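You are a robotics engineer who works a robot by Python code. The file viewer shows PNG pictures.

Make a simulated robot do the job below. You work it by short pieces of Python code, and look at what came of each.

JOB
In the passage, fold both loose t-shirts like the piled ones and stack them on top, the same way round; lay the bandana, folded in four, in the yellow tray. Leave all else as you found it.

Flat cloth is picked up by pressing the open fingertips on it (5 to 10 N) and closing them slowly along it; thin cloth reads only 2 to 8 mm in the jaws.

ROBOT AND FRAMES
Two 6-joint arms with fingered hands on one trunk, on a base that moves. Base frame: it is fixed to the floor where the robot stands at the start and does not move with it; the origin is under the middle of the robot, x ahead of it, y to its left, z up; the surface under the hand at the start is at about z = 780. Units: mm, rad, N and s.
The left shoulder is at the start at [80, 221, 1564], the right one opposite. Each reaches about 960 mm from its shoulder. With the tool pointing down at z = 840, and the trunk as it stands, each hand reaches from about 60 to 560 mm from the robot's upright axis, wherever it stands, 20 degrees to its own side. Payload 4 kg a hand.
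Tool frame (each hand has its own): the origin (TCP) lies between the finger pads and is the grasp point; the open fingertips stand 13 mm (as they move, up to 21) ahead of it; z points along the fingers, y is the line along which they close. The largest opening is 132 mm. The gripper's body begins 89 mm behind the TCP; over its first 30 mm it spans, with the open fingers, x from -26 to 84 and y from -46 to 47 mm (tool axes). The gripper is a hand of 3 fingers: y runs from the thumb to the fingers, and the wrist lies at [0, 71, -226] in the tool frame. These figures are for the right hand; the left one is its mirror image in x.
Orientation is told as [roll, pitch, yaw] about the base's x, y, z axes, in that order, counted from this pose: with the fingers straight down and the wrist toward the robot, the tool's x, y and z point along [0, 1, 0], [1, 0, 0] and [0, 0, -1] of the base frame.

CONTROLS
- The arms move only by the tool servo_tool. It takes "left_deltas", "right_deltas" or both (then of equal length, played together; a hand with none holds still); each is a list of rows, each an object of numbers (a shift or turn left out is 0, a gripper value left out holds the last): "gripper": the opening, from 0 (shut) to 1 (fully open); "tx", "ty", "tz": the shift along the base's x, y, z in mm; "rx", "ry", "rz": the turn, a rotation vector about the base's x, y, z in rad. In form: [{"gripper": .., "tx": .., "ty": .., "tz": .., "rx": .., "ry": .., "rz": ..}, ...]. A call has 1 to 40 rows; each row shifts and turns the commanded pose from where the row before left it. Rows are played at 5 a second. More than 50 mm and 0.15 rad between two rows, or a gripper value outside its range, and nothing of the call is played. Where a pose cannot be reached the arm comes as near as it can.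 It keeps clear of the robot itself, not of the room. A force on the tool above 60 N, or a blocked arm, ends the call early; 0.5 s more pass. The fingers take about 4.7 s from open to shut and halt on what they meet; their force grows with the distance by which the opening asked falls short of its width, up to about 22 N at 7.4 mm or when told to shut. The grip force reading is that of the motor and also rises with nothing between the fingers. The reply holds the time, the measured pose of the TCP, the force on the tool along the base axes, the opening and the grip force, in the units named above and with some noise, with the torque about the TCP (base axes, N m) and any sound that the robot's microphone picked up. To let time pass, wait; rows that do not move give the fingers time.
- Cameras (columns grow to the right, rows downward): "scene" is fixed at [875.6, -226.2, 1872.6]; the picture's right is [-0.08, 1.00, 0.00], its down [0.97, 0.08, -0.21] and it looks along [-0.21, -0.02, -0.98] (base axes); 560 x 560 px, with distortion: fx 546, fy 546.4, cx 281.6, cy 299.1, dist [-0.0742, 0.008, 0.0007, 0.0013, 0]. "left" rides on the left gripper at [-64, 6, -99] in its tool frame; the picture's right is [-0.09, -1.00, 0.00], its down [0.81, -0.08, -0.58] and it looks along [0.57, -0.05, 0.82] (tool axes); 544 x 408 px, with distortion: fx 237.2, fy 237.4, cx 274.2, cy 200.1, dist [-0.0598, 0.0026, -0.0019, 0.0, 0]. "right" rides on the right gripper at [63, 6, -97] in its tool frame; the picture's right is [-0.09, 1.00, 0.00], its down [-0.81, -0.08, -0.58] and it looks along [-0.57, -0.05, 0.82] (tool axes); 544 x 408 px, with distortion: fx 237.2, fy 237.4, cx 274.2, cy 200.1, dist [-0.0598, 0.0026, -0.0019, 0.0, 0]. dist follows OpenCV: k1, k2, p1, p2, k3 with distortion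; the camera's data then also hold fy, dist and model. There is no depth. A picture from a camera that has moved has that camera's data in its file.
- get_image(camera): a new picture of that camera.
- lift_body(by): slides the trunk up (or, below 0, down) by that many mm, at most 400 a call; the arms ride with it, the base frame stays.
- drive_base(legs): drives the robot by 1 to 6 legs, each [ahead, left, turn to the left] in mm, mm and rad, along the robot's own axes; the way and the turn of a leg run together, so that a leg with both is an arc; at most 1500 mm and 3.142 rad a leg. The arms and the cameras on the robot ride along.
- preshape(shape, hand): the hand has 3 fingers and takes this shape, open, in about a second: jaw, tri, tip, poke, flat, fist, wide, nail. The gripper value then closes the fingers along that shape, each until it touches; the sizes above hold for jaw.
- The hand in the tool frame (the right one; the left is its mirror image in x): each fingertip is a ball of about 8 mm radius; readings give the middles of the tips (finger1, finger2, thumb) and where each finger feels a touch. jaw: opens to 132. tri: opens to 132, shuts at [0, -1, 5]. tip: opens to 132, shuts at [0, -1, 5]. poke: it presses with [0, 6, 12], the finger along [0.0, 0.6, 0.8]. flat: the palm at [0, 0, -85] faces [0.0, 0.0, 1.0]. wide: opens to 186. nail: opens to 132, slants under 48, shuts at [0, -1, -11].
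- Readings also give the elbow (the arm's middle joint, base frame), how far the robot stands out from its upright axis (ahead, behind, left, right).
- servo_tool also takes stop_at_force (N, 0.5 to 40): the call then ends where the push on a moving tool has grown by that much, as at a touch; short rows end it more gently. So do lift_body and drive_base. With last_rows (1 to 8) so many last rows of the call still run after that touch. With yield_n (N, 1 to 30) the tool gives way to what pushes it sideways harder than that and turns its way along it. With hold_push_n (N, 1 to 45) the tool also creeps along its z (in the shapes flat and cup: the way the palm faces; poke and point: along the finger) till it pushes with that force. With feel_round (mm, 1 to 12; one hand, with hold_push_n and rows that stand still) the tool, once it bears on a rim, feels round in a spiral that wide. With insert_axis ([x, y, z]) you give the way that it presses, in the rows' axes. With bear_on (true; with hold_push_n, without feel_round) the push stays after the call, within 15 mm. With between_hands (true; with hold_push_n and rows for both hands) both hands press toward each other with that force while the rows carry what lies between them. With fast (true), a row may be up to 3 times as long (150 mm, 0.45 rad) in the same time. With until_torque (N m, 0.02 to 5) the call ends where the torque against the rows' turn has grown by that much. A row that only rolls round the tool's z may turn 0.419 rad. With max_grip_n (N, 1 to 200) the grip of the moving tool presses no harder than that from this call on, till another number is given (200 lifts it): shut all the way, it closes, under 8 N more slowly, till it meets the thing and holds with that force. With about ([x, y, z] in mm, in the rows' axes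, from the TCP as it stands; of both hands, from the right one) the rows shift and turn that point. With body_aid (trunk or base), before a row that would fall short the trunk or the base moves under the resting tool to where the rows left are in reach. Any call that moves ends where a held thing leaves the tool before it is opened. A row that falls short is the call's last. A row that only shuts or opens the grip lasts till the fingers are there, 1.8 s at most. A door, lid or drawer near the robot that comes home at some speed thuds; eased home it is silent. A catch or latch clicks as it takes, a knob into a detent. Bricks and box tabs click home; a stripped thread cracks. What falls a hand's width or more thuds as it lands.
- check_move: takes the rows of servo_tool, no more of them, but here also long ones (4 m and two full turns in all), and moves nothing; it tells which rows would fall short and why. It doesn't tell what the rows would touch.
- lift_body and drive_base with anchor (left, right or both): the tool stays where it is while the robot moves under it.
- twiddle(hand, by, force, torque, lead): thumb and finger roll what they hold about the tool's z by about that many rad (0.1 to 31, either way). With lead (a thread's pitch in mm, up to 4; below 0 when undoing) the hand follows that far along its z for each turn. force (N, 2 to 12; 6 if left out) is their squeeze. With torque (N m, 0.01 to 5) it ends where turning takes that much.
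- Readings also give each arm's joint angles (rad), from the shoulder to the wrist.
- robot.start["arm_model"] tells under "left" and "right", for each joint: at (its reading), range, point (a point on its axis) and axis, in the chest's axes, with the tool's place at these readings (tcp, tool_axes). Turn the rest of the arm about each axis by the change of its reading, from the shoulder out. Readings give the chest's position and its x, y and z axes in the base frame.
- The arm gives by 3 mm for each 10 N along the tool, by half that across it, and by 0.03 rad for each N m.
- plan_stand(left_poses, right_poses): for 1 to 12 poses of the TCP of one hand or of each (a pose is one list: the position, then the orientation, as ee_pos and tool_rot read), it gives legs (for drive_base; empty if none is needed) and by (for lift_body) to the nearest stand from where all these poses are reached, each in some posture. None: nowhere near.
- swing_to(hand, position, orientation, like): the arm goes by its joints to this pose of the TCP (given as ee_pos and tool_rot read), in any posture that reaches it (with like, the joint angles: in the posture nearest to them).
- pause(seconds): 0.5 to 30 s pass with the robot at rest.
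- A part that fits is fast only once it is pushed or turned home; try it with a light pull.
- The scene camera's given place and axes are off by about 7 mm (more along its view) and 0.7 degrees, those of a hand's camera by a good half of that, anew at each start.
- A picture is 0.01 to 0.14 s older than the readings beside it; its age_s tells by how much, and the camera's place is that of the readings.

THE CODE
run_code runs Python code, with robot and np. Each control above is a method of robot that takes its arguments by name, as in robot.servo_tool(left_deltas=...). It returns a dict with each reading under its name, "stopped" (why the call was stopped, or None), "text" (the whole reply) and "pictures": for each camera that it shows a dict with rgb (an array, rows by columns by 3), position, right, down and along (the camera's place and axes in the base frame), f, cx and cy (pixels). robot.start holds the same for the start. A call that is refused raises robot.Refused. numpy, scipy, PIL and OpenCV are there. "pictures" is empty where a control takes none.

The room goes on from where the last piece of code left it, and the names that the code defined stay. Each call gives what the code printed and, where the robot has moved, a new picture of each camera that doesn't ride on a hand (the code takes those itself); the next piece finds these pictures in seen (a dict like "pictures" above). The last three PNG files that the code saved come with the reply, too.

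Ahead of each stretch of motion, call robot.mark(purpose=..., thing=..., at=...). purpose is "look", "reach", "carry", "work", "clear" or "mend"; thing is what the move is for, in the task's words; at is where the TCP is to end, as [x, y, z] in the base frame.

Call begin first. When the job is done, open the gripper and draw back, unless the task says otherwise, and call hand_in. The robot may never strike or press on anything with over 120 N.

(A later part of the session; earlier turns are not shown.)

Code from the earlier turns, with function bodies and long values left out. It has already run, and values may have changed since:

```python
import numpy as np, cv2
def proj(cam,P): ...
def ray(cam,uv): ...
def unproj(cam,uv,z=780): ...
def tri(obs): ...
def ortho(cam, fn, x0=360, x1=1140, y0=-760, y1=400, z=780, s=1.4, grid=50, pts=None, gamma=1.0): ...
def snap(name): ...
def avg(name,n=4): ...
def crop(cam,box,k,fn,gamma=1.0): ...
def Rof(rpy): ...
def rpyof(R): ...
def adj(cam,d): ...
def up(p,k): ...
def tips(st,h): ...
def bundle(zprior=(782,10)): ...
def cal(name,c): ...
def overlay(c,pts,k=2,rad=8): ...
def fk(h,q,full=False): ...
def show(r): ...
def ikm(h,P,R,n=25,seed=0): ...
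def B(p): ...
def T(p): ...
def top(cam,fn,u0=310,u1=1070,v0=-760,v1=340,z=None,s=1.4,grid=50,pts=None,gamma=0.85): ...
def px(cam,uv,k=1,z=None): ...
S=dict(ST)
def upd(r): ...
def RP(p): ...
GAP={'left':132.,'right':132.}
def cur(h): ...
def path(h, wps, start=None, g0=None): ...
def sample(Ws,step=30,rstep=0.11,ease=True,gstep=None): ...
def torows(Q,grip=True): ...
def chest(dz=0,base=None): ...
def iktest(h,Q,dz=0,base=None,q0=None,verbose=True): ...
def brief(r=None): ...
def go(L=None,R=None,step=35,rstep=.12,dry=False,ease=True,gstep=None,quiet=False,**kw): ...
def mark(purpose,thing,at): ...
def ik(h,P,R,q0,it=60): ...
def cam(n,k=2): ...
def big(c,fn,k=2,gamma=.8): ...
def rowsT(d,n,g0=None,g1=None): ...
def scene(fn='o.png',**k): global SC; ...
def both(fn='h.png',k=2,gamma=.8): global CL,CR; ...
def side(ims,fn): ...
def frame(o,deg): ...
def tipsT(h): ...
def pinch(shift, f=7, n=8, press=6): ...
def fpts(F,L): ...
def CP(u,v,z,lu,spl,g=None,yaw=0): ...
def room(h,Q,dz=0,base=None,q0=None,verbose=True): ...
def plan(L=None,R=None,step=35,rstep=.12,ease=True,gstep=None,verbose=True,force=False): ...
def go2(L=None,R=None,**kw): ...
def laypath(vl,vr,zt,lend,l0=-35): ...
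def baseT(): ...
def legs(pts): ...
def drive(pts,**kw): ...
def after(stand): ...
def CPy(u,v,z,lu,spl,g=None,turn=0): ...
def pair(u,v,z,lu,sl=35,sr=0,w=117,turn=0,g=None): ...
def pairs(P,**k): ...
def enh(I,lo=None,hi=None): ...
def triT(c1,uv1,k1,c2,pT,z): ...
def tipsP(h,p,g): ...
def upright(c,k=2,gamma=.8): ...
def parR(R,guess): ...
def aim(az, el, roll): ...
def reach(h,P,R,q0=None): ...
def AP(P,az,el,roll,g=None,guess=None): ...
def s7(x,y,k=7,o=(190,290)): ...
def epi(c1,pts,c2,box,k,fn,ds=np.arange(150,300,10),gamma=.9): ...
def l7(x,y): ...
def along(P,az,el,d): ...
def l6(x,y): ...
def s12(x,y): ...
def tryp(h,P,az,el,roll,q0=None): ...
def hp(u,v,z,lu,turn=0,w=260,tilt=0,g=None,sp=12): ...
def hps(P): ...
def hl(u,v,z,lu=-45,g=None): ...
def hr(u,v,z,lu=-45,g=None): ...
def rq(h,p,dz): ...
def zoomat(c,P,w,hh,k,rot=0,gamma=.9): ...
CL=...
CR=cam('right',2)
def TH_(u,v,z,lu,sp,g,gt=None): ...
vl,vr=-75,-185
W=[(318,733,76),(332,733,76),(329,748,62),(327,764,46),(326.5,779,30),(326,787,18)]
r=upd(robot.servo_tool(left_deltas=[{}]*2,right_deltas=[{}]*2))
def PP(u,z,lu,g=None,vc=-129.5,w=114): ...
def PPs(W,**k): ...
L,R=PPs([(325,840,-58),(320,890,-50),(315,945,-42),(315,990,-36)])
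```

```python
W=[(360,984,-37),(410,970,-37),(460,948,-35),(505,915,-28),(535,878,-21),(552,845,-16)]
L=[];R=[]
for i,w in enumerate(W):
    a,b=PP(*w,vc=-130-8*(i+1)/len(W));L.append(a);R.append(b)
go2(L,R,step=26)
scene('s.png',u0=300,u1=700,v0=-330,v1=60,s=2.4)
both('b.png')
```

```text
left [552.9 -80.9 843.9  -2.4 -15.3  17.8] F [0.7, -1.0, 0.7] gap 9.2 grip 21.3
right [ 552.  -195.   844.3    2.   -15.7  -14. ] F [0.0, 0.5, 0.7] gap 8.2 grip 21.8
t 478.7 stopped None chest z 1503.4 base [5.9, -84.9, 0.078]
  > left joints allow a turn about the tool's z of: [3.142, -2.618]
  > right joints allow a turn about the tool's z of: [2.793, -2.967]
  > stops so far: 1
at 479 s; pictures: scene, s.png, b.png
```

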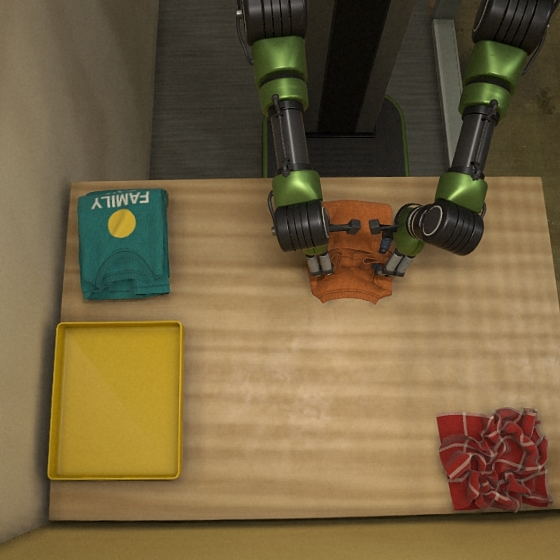

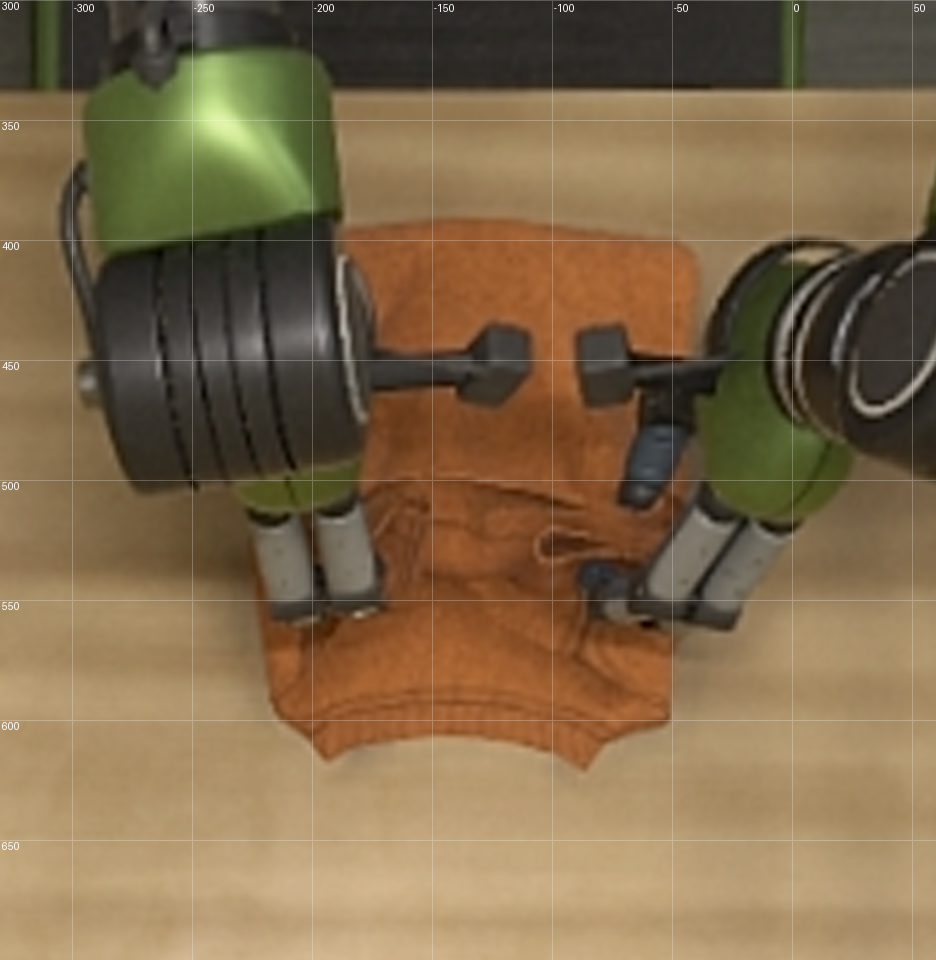

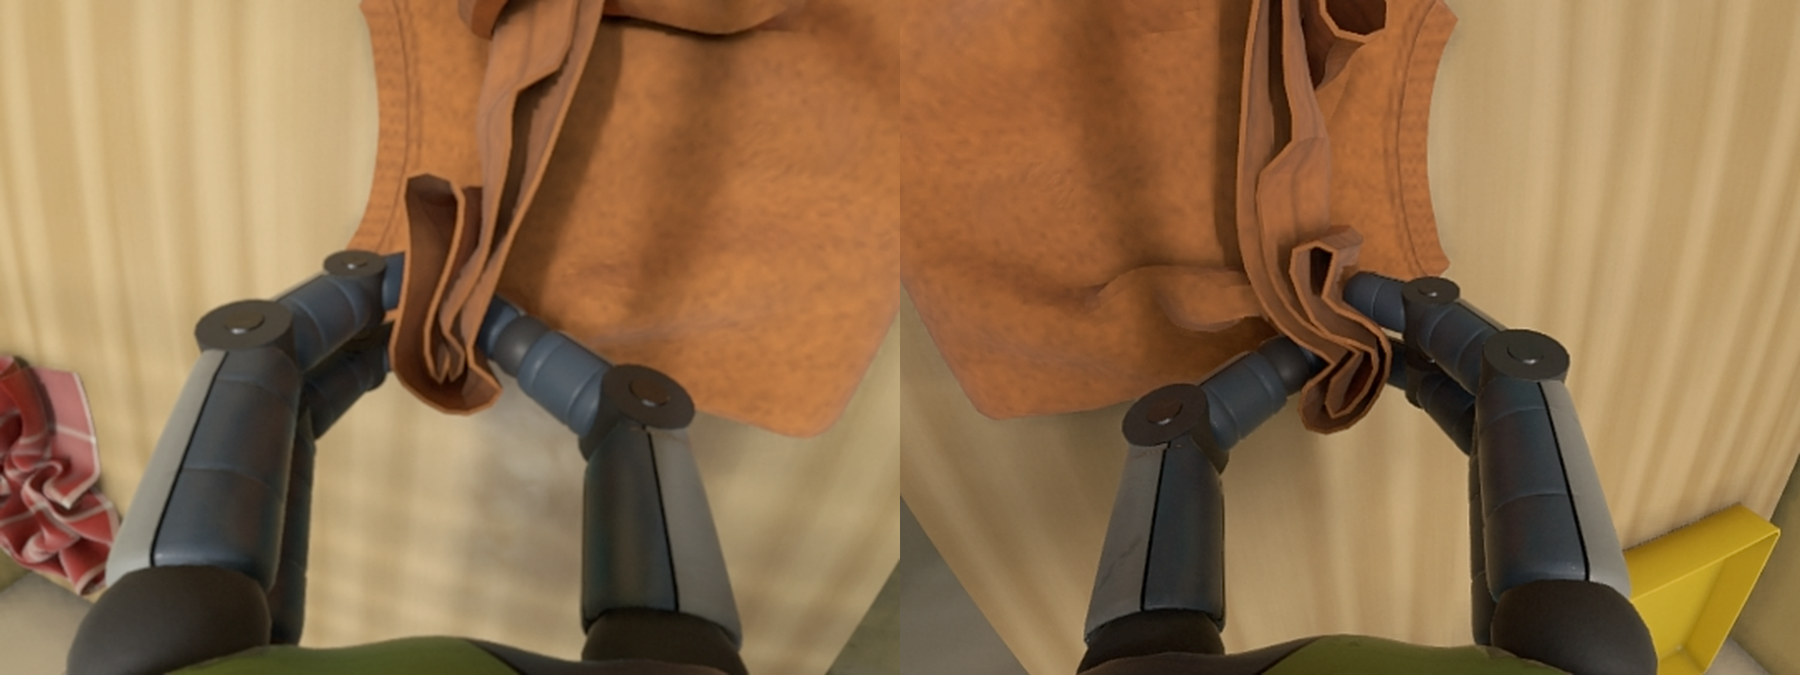

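```python
vc=-137
L,R=PPs([(561,832,-14),(567,821,-13)],vc=vc)
go2(L,R,step=12,quiet=True)
print(tipsT('left'),tipsT('right'))
W=[(556,816,-14,24),(560,820,-16,36),(574,825,-19,44),(588,827,-22,48)]
L=[TH_(u,vc+57,z,lu,18,g) for u,z,lu,g in W];R=[TH_(u,vc-57,z,lu,-14,g) for u,z,lu,g in W]
print(np.round(np.array(L,float)))
go2(L,R,step=10,gstep=5.5)
scene('s.png',u0=300,u1=700,v0=-330,v1=60,s=2.4)
both('b.png')
```

```text
[[574.781 -92.004 824.713]
 [576.005 -70.13  816.053]
 [559.565 -81.066 818.025]] [[ 572.956 -182.106  822.22 ]
 [ 574.695 -205.591  817.061]
 [ 560.97  -194.809  818.652]]
[[575. -79. 825.  -2. -14.  18.  24.]
 [585. -79. 832.  -3. -15.  18.  36.]
 [602. -79. 839.  -3. -18.  18.  44.]
 [617. -79. 843.  -4. -21.  18.  48.]]
left [617.2 -78.2 843.   -3.5 -21.3  18.5] F [0.6, -1.3, 0.5] gap 47.6 grip 0.1
right [ 617.7 -195.1  842.7    2.4  -21.5  -14.4] F [-1.1, 0.6, 0.2] gap 47.6 grip 0.1
t 483.9 stopped None chest z 1503.4 base [5.9, -84.9, 0.078]
  > left joints allow a turn about the tool's z of: [2.967, -2.793]
  > right joints allow a turn about the tool's z of: [2.793, -2.793]
  > stops so far: 1
at 484 s; pictures: scene, s.png, b.png
```

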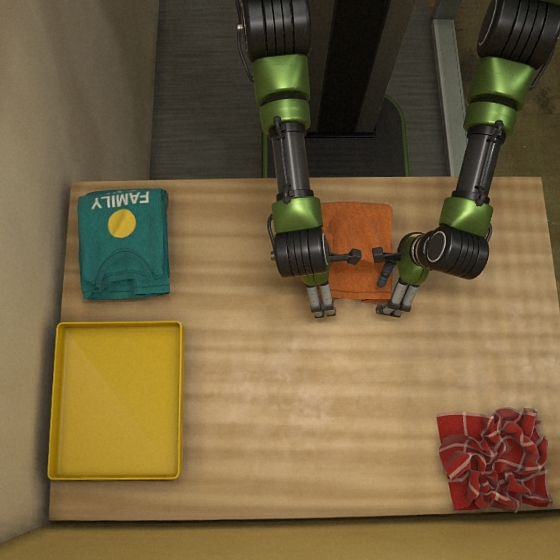

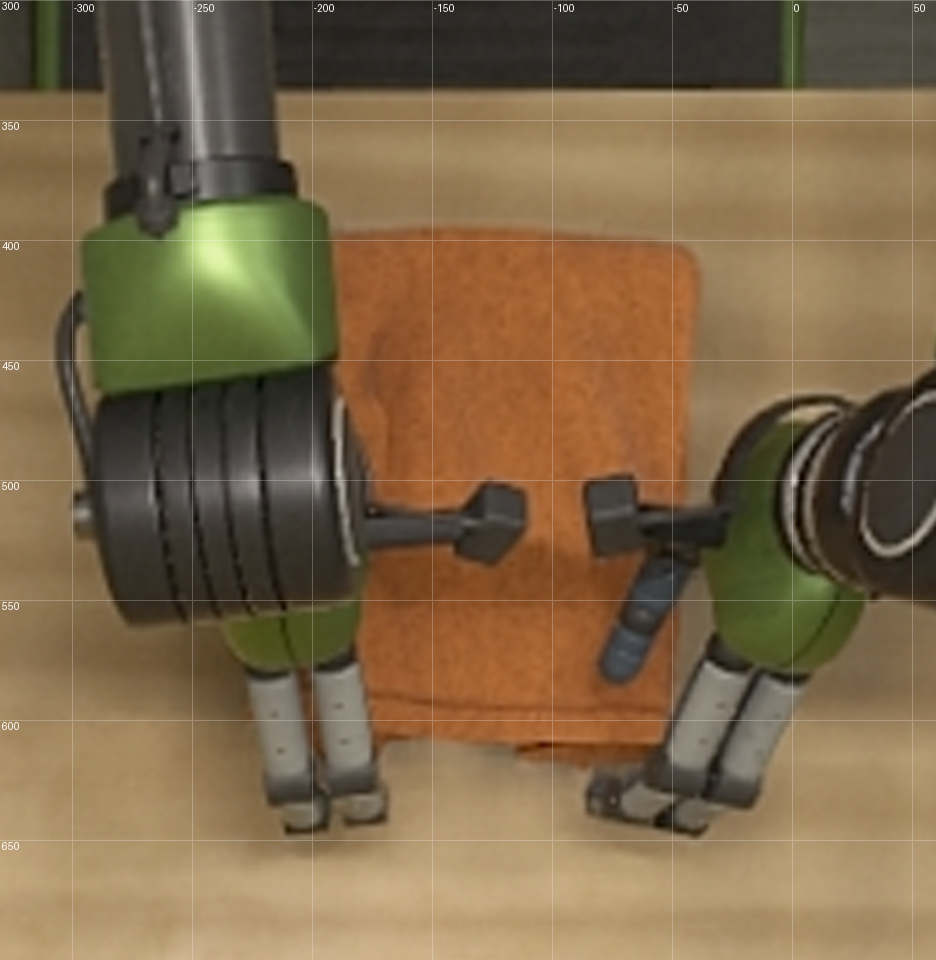

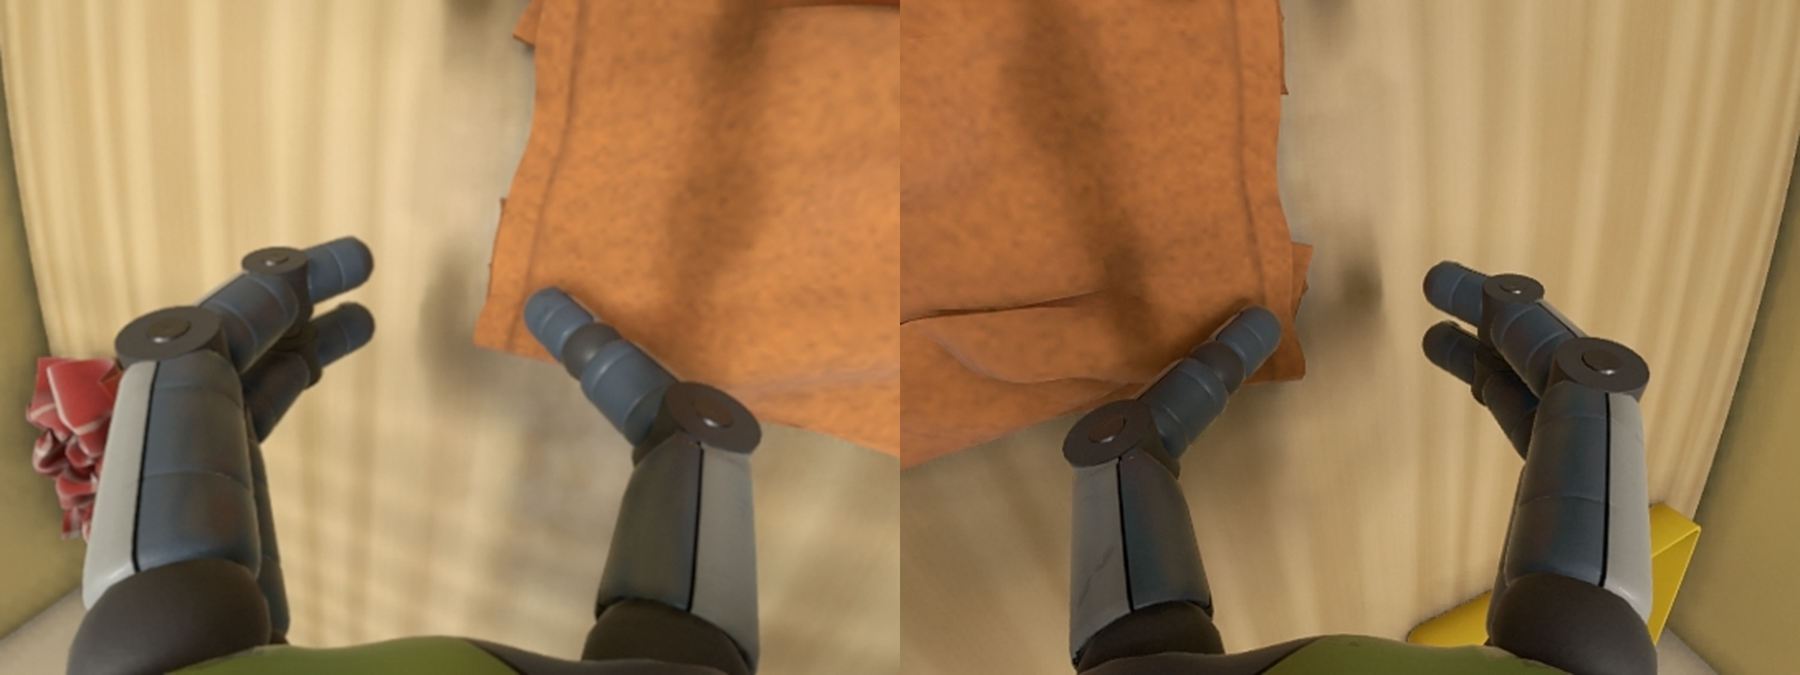

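```python
Lw=CP(310,40,890,-50,18,54)
L=[CP(605,-60,872,-24,18,50),CP(520,10,905,-32,18,52),CP(400,40,905,-42,18,54),Lw]
R=[CP(606,-200,872,-22,-12,60),[565,-190,880,-35,-15,-6,82],[522,-160,862,-72,-6,-2,102],[508,-137,826,-90,0,0,110]]
ok=plan(L,R,step=35,rstep=.14)
# dry check of the twist
TW=[[508,-137,812,-90,0,0,110],[490,-137,812,-55,0,0,110],[472,-137,812,-20,0,0,110],[468,-137,812,20,0,0,110],[466,-135,812,55,0,0,110],[455,-132,812,78,0,0,110],[430,-130,812,90,0,0,110],[404,-130,812,90,0,0,110]]
Q=sample({'right':np.array([list(cur('right'))+[48]]+R+TW,float)},35,.14,True,None)['right']
room('right',Q)
```

```text
20 rows every row is in reach
left OK bad [] elbow v 76..180 u -128..295 z>1124 | wrist v -8..110 u 191..602 z>1068 | cam v>-123 | j3>0.76 j5<1.80 j6<0.10
right OK bad [] elbow v -292..-283 u 182..277 z>1139 | wrist v -255..-208 u 508..601 z>1052 | cam v>-145 | j3>0.90 j5<1.85 j6<1.65
right OK bad [] elbow v -292..-229 u 141..277 z>1133 | wrist v -254..-59 u 404..601 z>1038 | cam v>-145 | j3>0.90 j5<1.99 j6<1.64
at 484 s; pictures: scene
```

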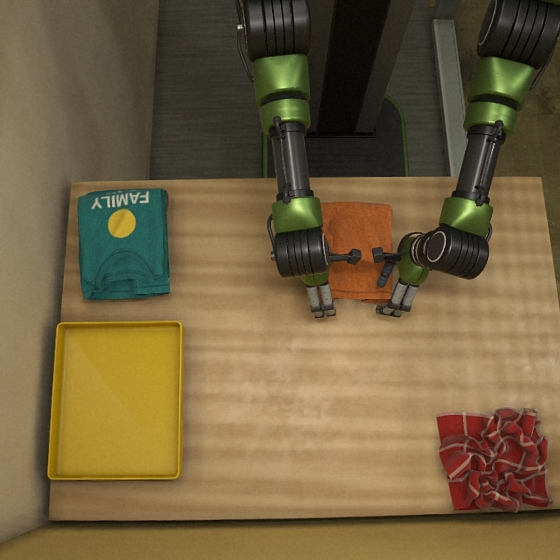

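```python
mark('reach','folded orange t-shirt, press to turn it round',R[-1])
go2(L,R,step=35,rstep=.14)
scene('s.png',u0=300,u1=700,v0=-330,v1=60,s=2.4,z=800)
both('b.png')
```

```text
left [309.2  39.9 890.5  -8.7 -48.   20.5] F [2.7, -2.2, 1.5] gap 53.4 grip 0.0
right [ 506.8 -136.4  826.5  -89.8   -0.     0.2] F [0.8, 0.2, 0.1] gap 111.5 grip 0.1
t 489.1 stopped None chest z 1503.4 base [5.9, -84.9, 0.078]
  > left joints allow a turn about the tool's z of: [3.142, -0.698]
  > right joints allow a turn about the tool's z of: [1.047, -4.887]
  > stops so far: 1
at 489 s; pictures: scene, s.png, b.png
```

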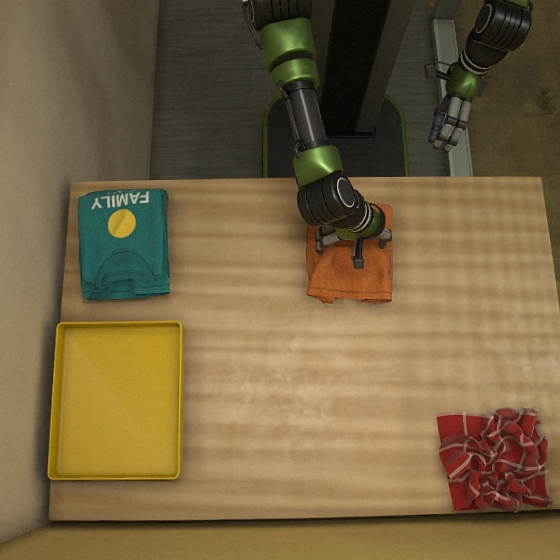

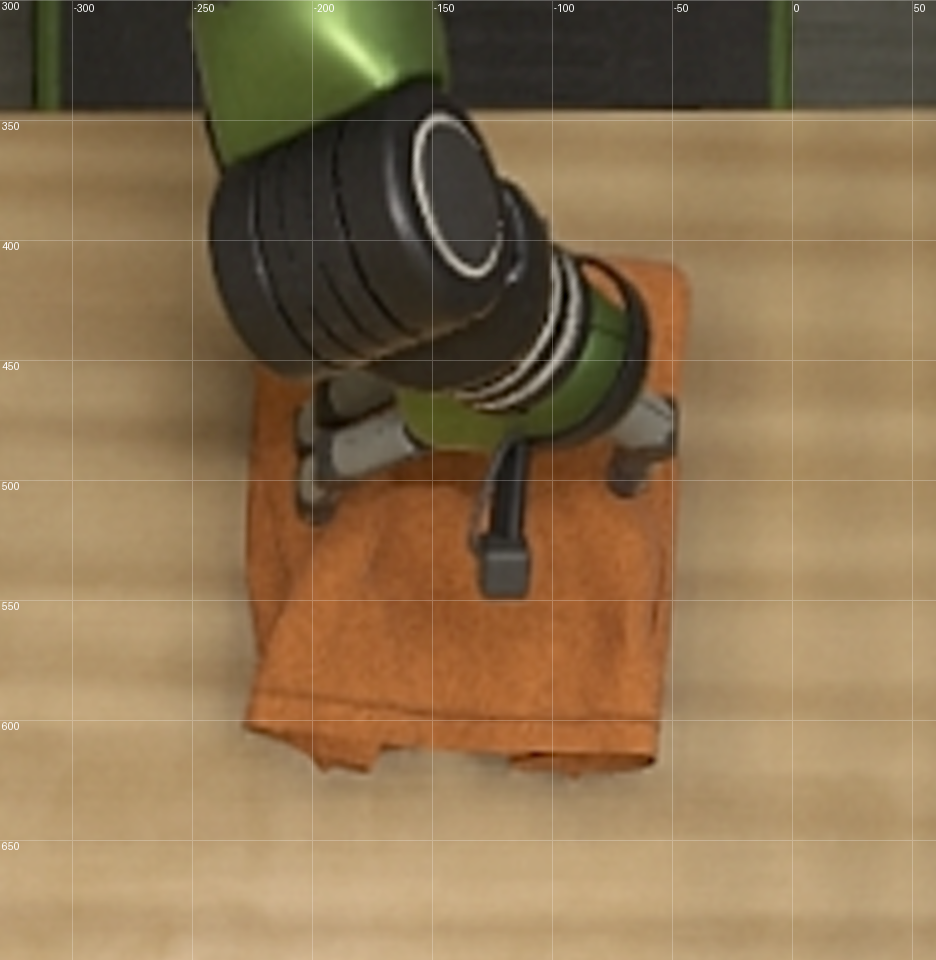

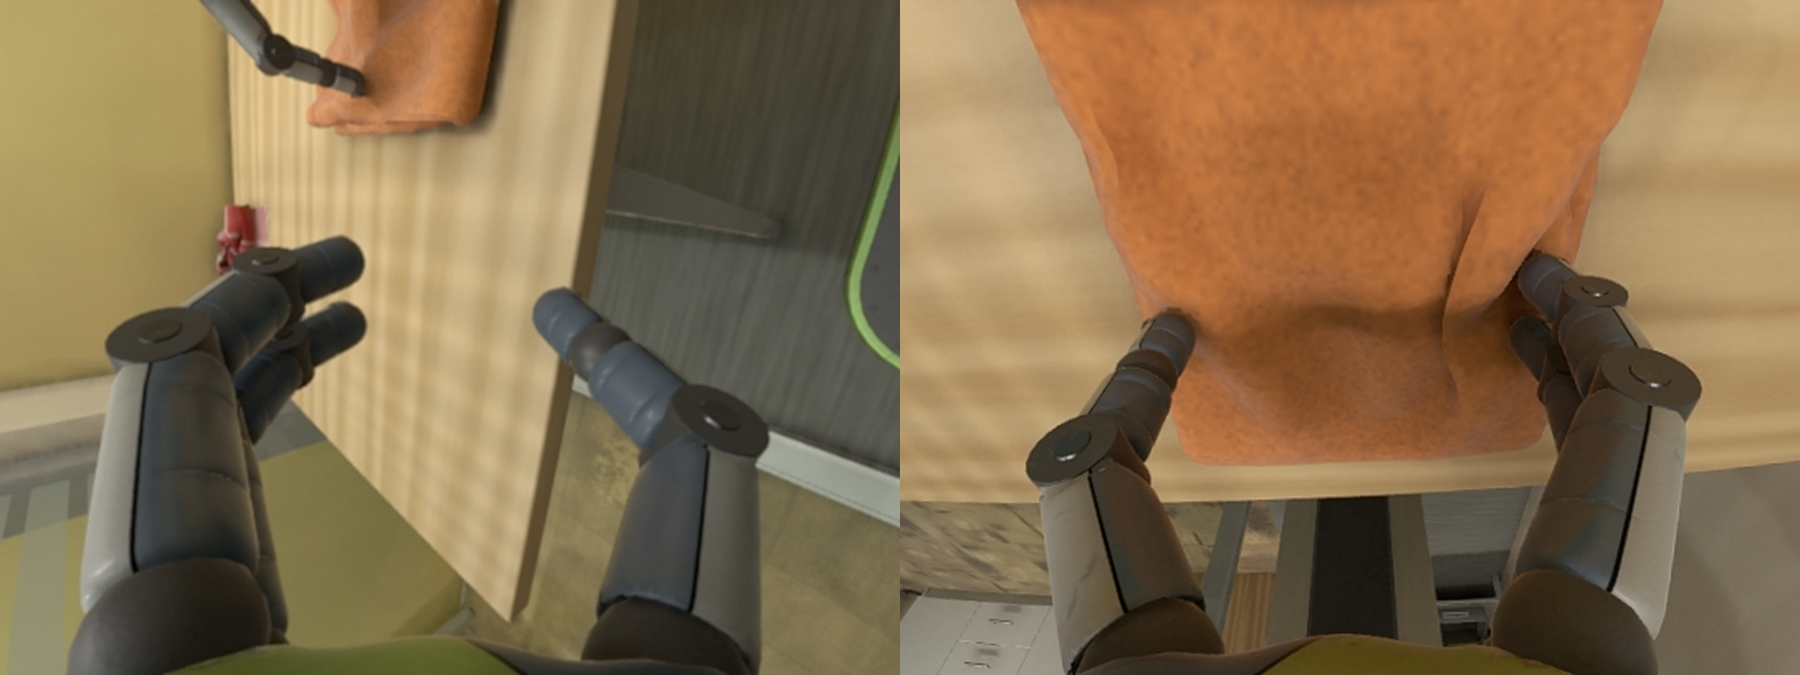

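```python
a=crop(CR,(280,40,480,300),4,None,.75);b=crop(CL,(160,0,330,110),5,None,.8)
side([a,b],'z.png')
print(tipsT('right'))
```

```text
[[ 518.605 -198.174  820.547]
 [ 494.809 -199.452  820.452]
 [ 506.794  -72.805  821.946]]
at 489 s; pictures: z.png
```

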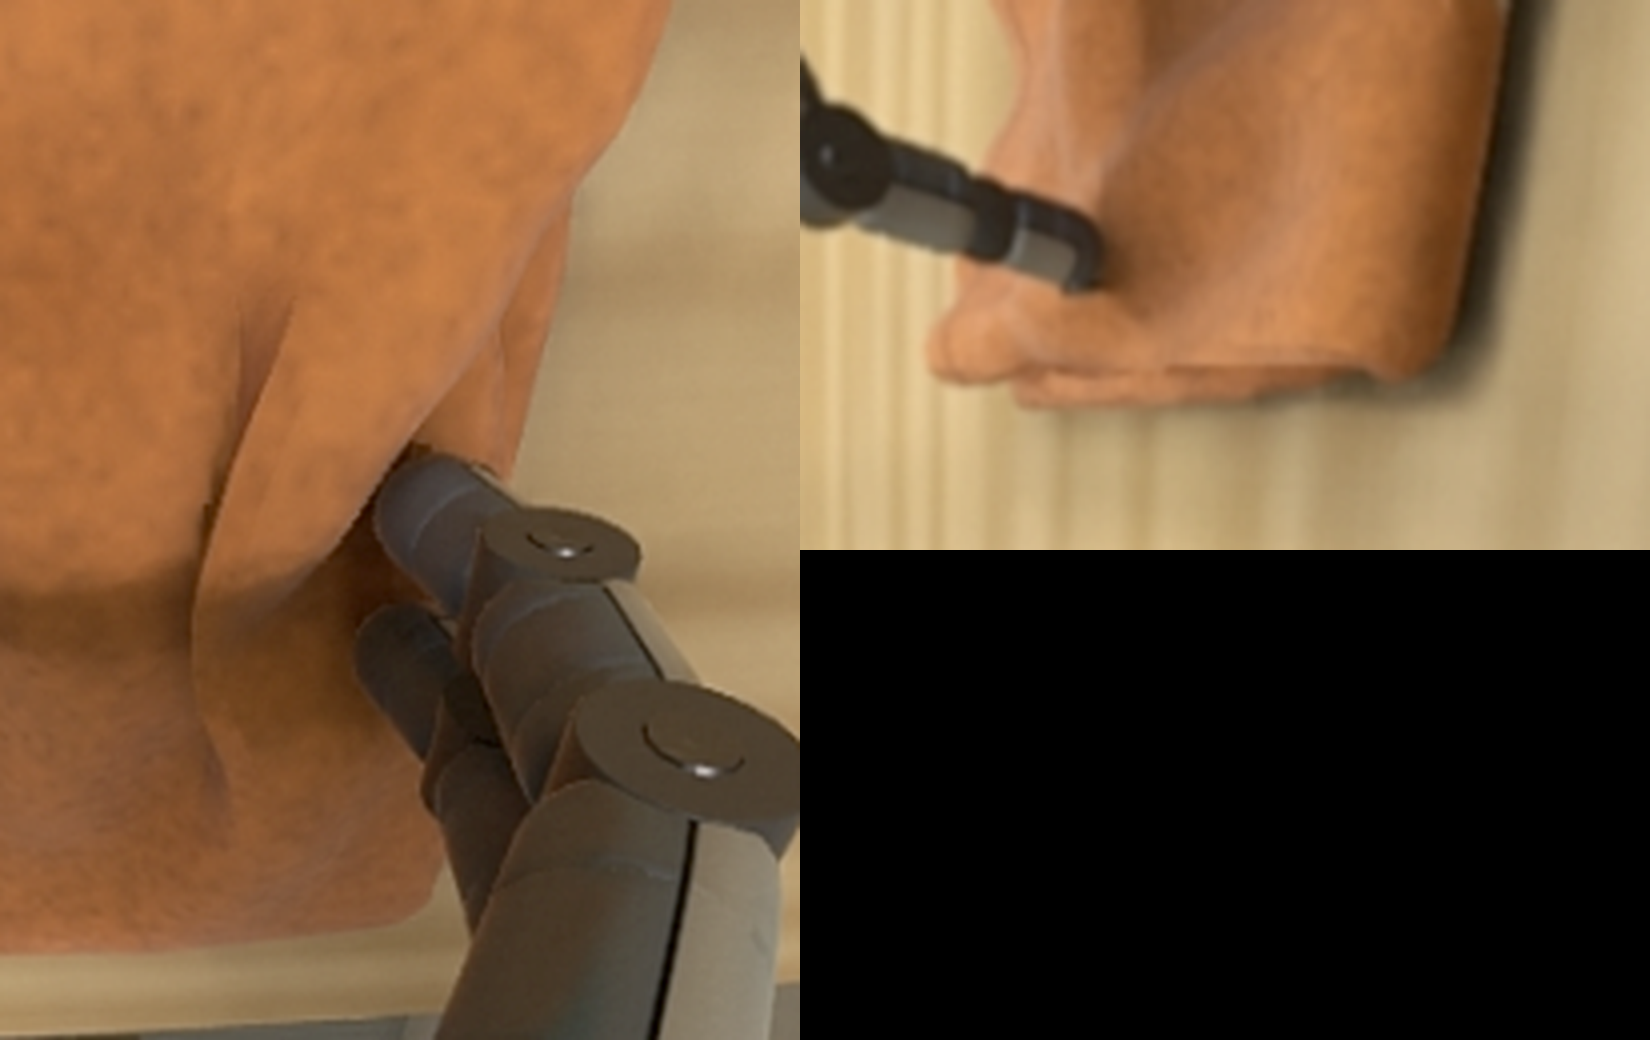

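```python
mark('work','folded orange t-shirt, turn it round and slide its open end over the edge',[404,-130,810])
go2(None,[[507,-136.5,816,-90,0,0,110],[507,-141,815,-90,0,0,126]],step=8,gstep=5,quiet=True)
print(cur('right'),S['right_contact_force'])
r=upd(robot.servo_tool(right_deltas=[{'gripper':126/132}]*6,hold_push_n=3.5));brief(r)
both('b.png')
scene('s.png',u0=300,u1=700,v0=-330,v1=60,s=2.4,z=800)
```

```text
[ 507.232 -140.741  815.4    -89.812    0.001   -0.286] [0.8, 0.8, -0.6]
left [309.3  40.  890.4  -8.7 -48.   20.5] F [2.7, -2.4, 1.6] gap 53.4 grip 0.0
right [ 507.3 -140.8  806.1  -89.8    0.1   -0.3] F [0.3, 0.0, 0.3] gap 126.8 grip 0.1
t 492.5 stopped None chest z 1503.4 base [5.9, -84.9, 0.078]
  > left_mean force: [2.77, -2.3, 1.66]
  > right_mean force: [0.57, 0.31, -0.3]
  > right joints allow a turn about the tool's z of: [1.047, -4.887]
  > stops so far: 1
at 494 s; pictures: scene, b.png, s.png
```

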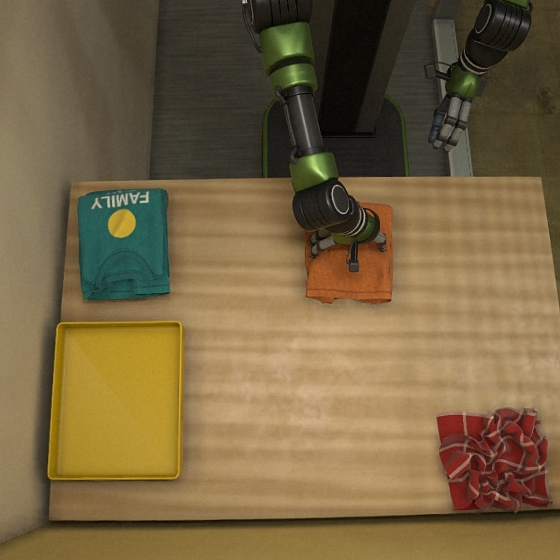

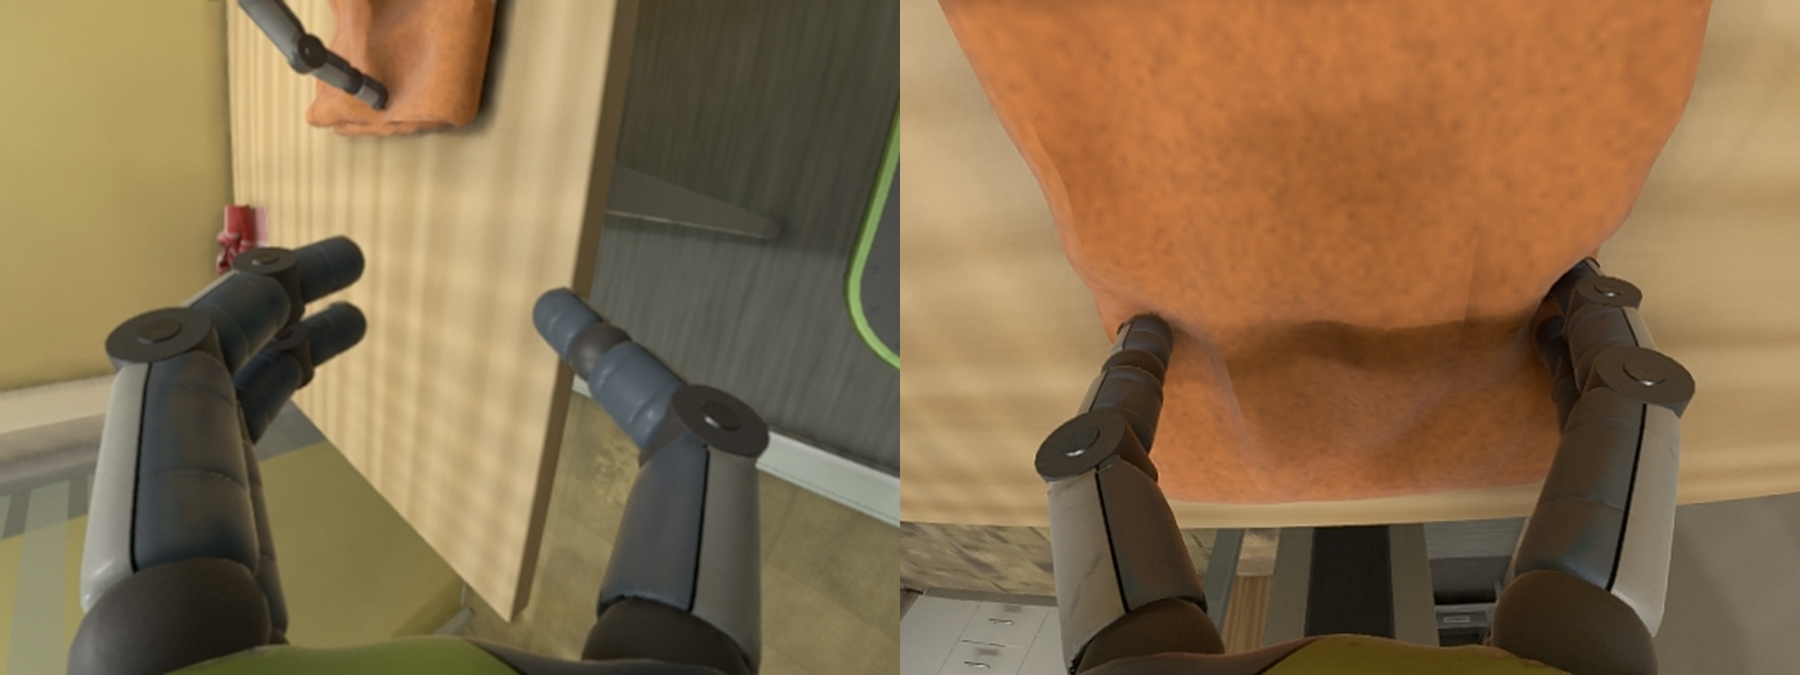

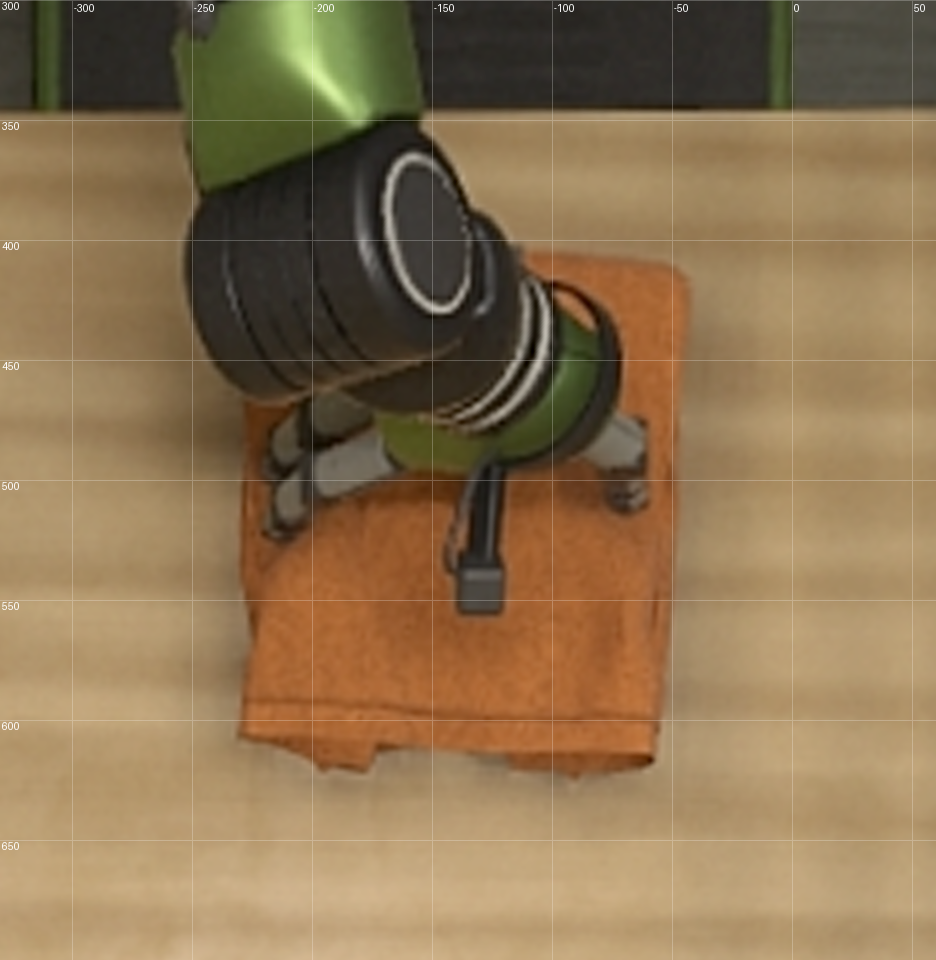

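```python
r=upd(robot.servo_tool(right_deltas=[{}]*4,hold_push_n=3.5));print(cur('right'),S['right_contact_force'])
GAP['right']=126
TW=[[492,-140,None,-60,0,0,124],[476,-138,None,-28,0,0,128],[470,-136,None,2,0,0,124]]
go2(None,TW,step=20,rstep=.11,hold_push_n=3.5)
both('b.png')
scene('s.png',u0=300,u1=700,v0=-330,v1=60,s=2.4,z=800)
```

```text
[ 507.024 -140.823  803.3    -89.812    0.001   -0.286] [0.9, -0.1, 1.8]
left [309.2  40.  890.4  -8.7 -48.   20.5] F [2.5, -2.2, 1.6] gap 53.4 grip 0.0
right [ 469.9 -136.1  803.     1.9    0.1   -0.1] F [1.2, 0.1, 2.7] gap 120.0 grip 2.3
t 499.7 stopped None chest z 1503.3 base [5.9, -84.9, 0.078]
  > right joints allow a turn about the tool's z of: [2.618, -3.316]
  > stops so far: 1
at 500 s; pictures: scene, b.png, s.png
```

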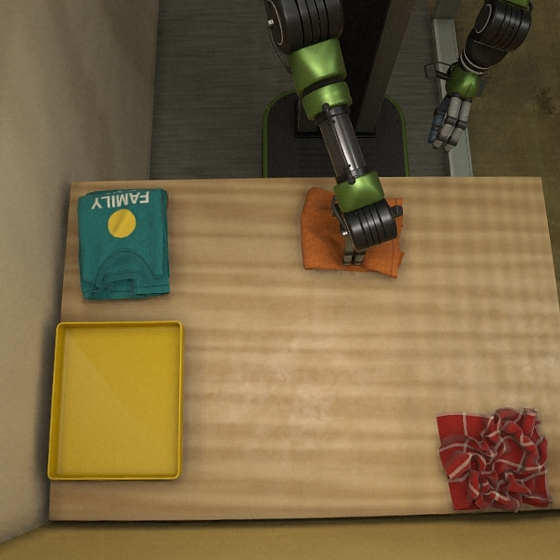

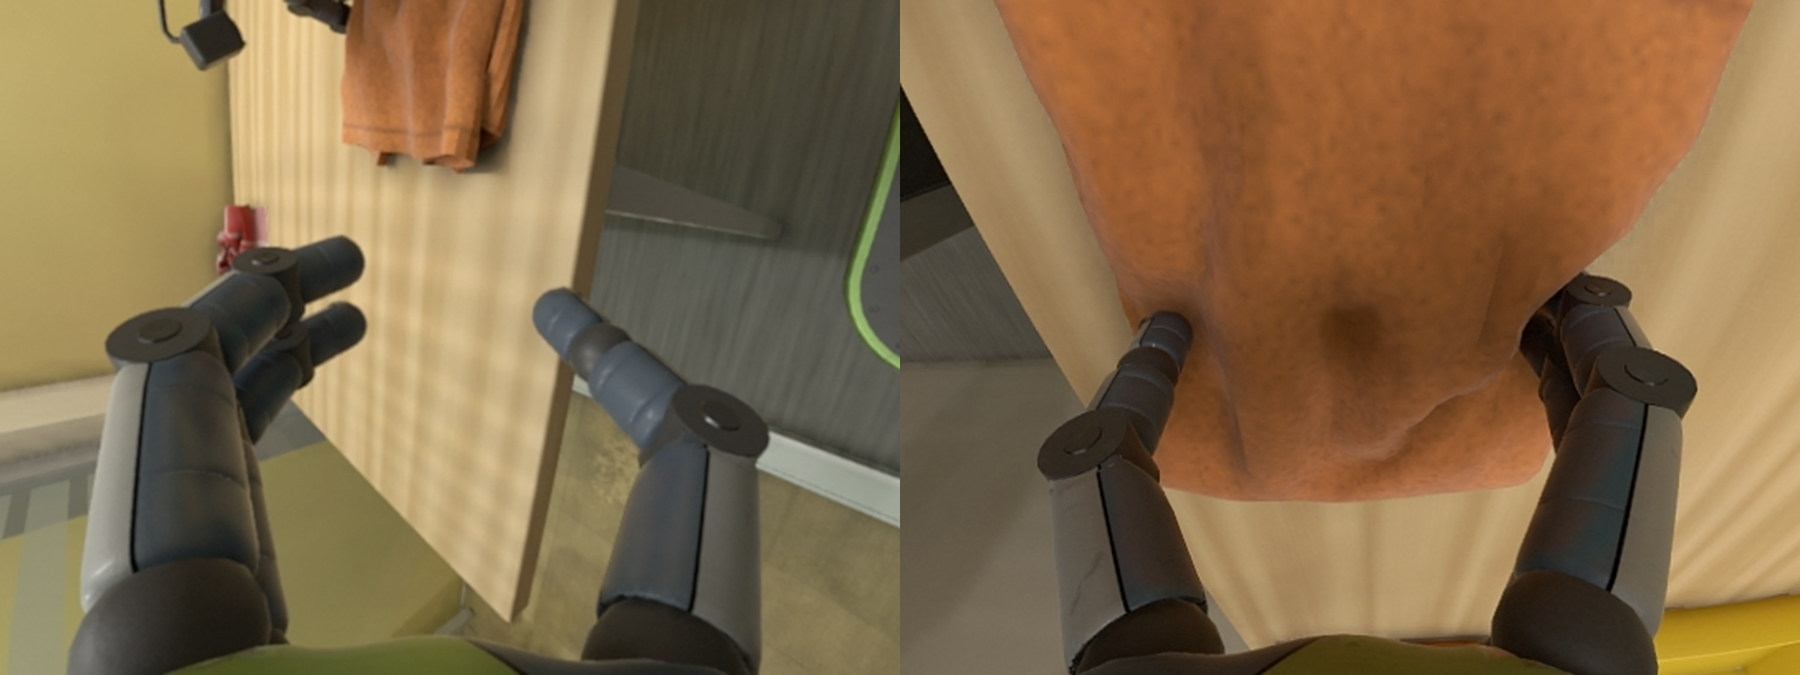

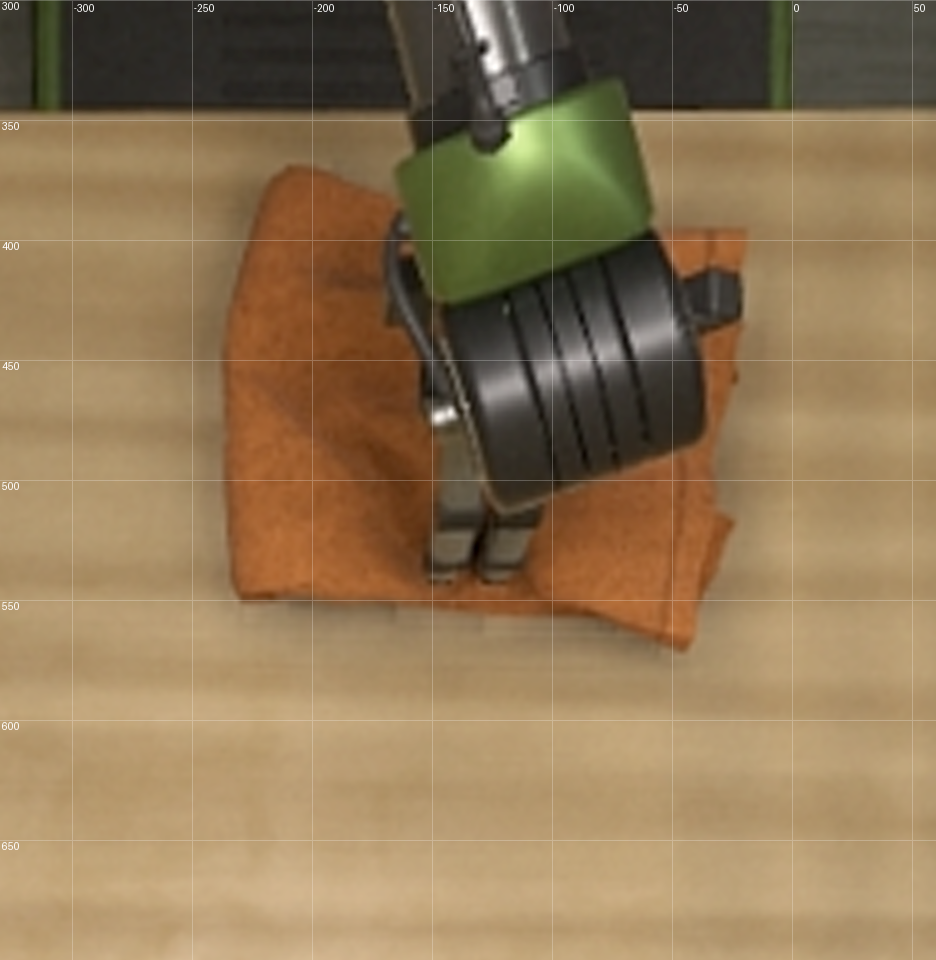

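```python
TW=[[468,-135,None,32,0,0,128],[465,-133,None,64,0,0,124],[456,-131,None,88,0,0,128],[440,-130,None,97,0,0,125]]
go2(None,TW,step=20,rstep=.11,hold_push_n=3.5)
both('b.png')
scene('s.png',u0=260,u1=660,v0=-330,v1=60,s=2.4,z=795)
```

```text
left [309.1  40.  890.3  -8.7 -48.   20.5] F [2.8, -2.2, 1.3] gap 53.4 grip 0.0
right [ 442.1 -129.4  802.6   96.9   -0.3   -0. ] F [2.6, -0.4, 5.2] gap 122.4 grip 3.9
t 504.1 stopped None chest z 1503.4 base [5.9, -84.9, 0.078]
  > right joints allow a turn about the tool's z of: [4.189, -1.745]
  > stops so far: 1
at 504 s; pictures: scene, b.png, s.png
```

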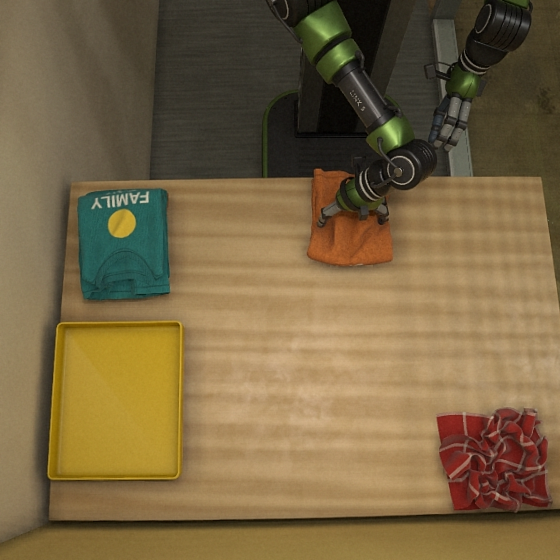

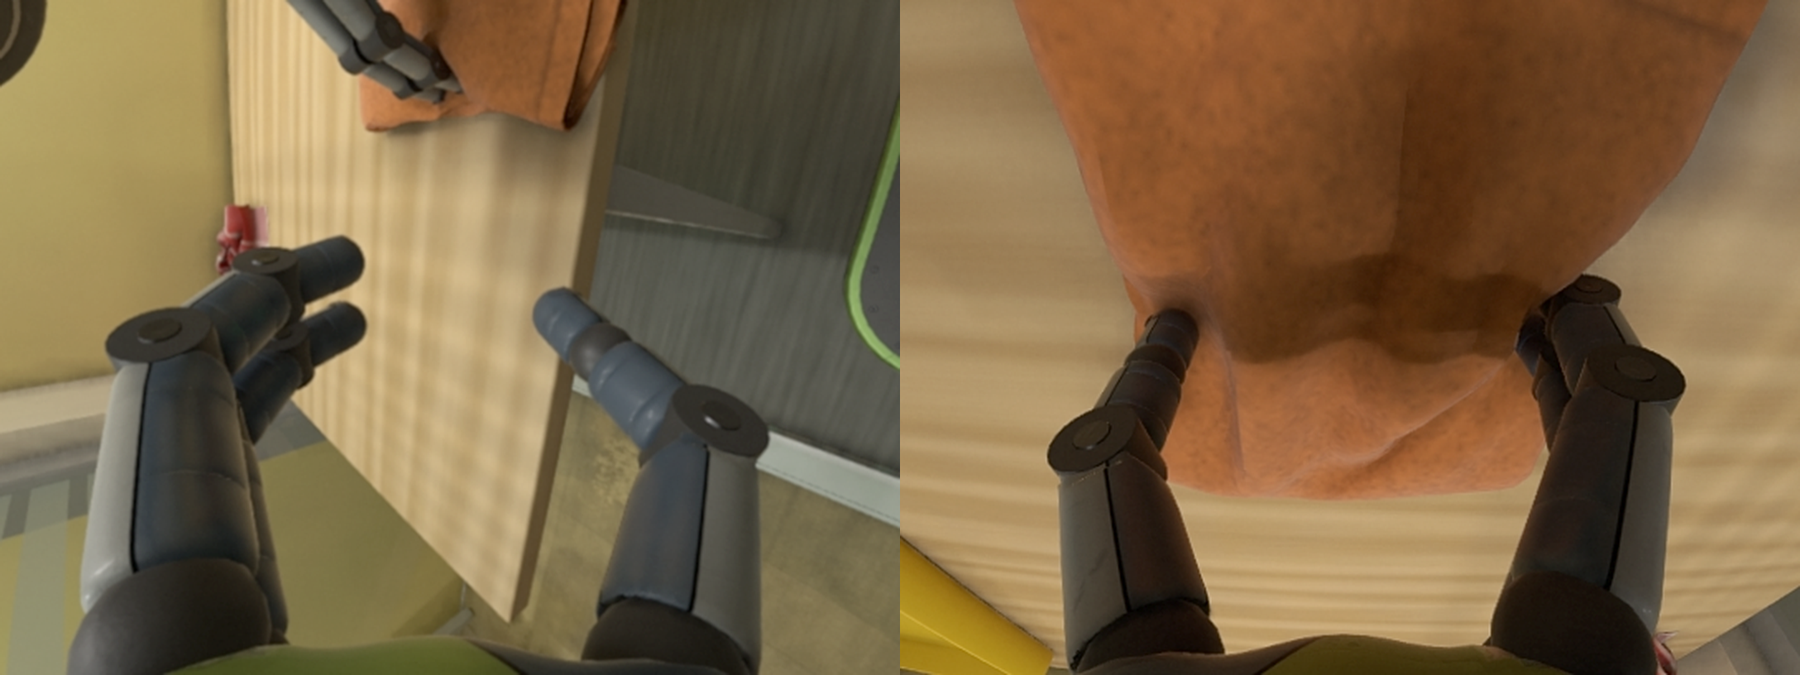

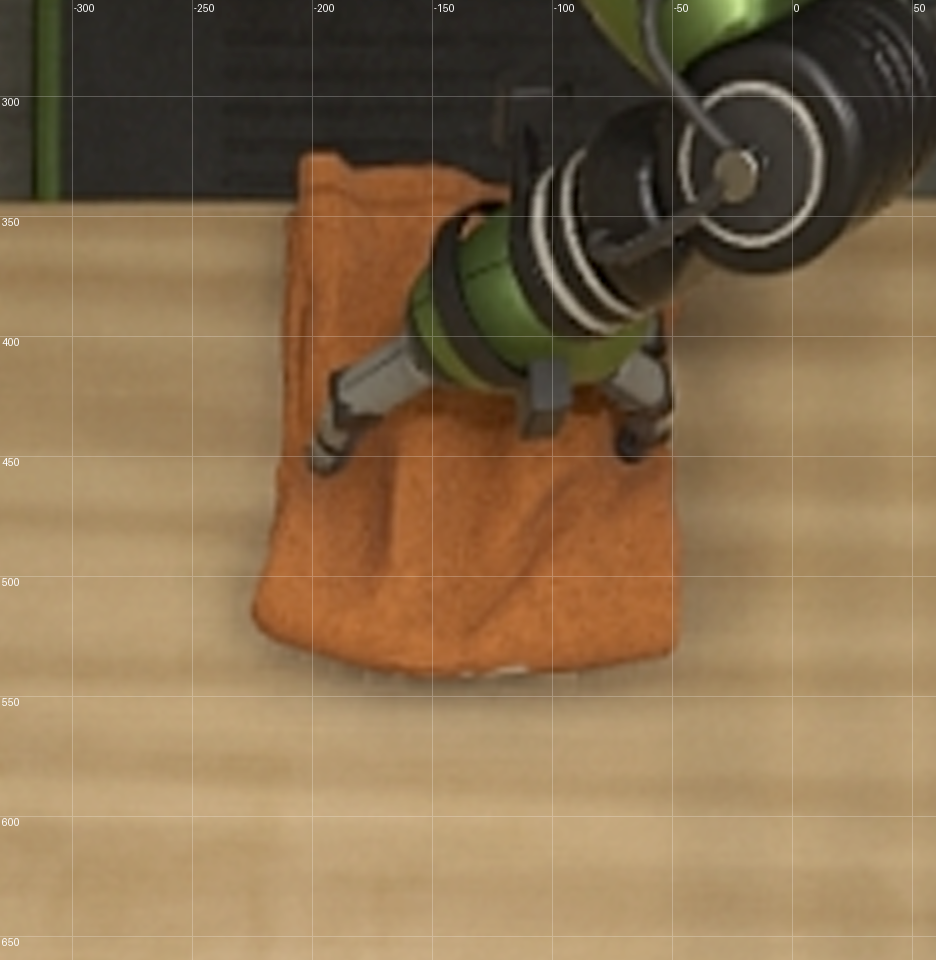

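```python
print(cur('left').round(1),cur('right').round(1),GAP,S['right_contact_force'])
both('b.png')
crop(CL,(200,0,400,110),6,'l.png',.75)
scene('s.png',u0=260,u1=660,v0=-330,v1=60,s=2.4,z=795)
```

```text
[309.1  40.  890.3  -8.7 -48.   20.5] [ 442.1 -129.4  802.6   96.9   -0.3   -0. ] {'left': np.float64(54.0), 'right': np.float64(125.0)} [2.6, -0.4, 5.2]
at 504 s; pictures: b.png, l.png, s.png
```

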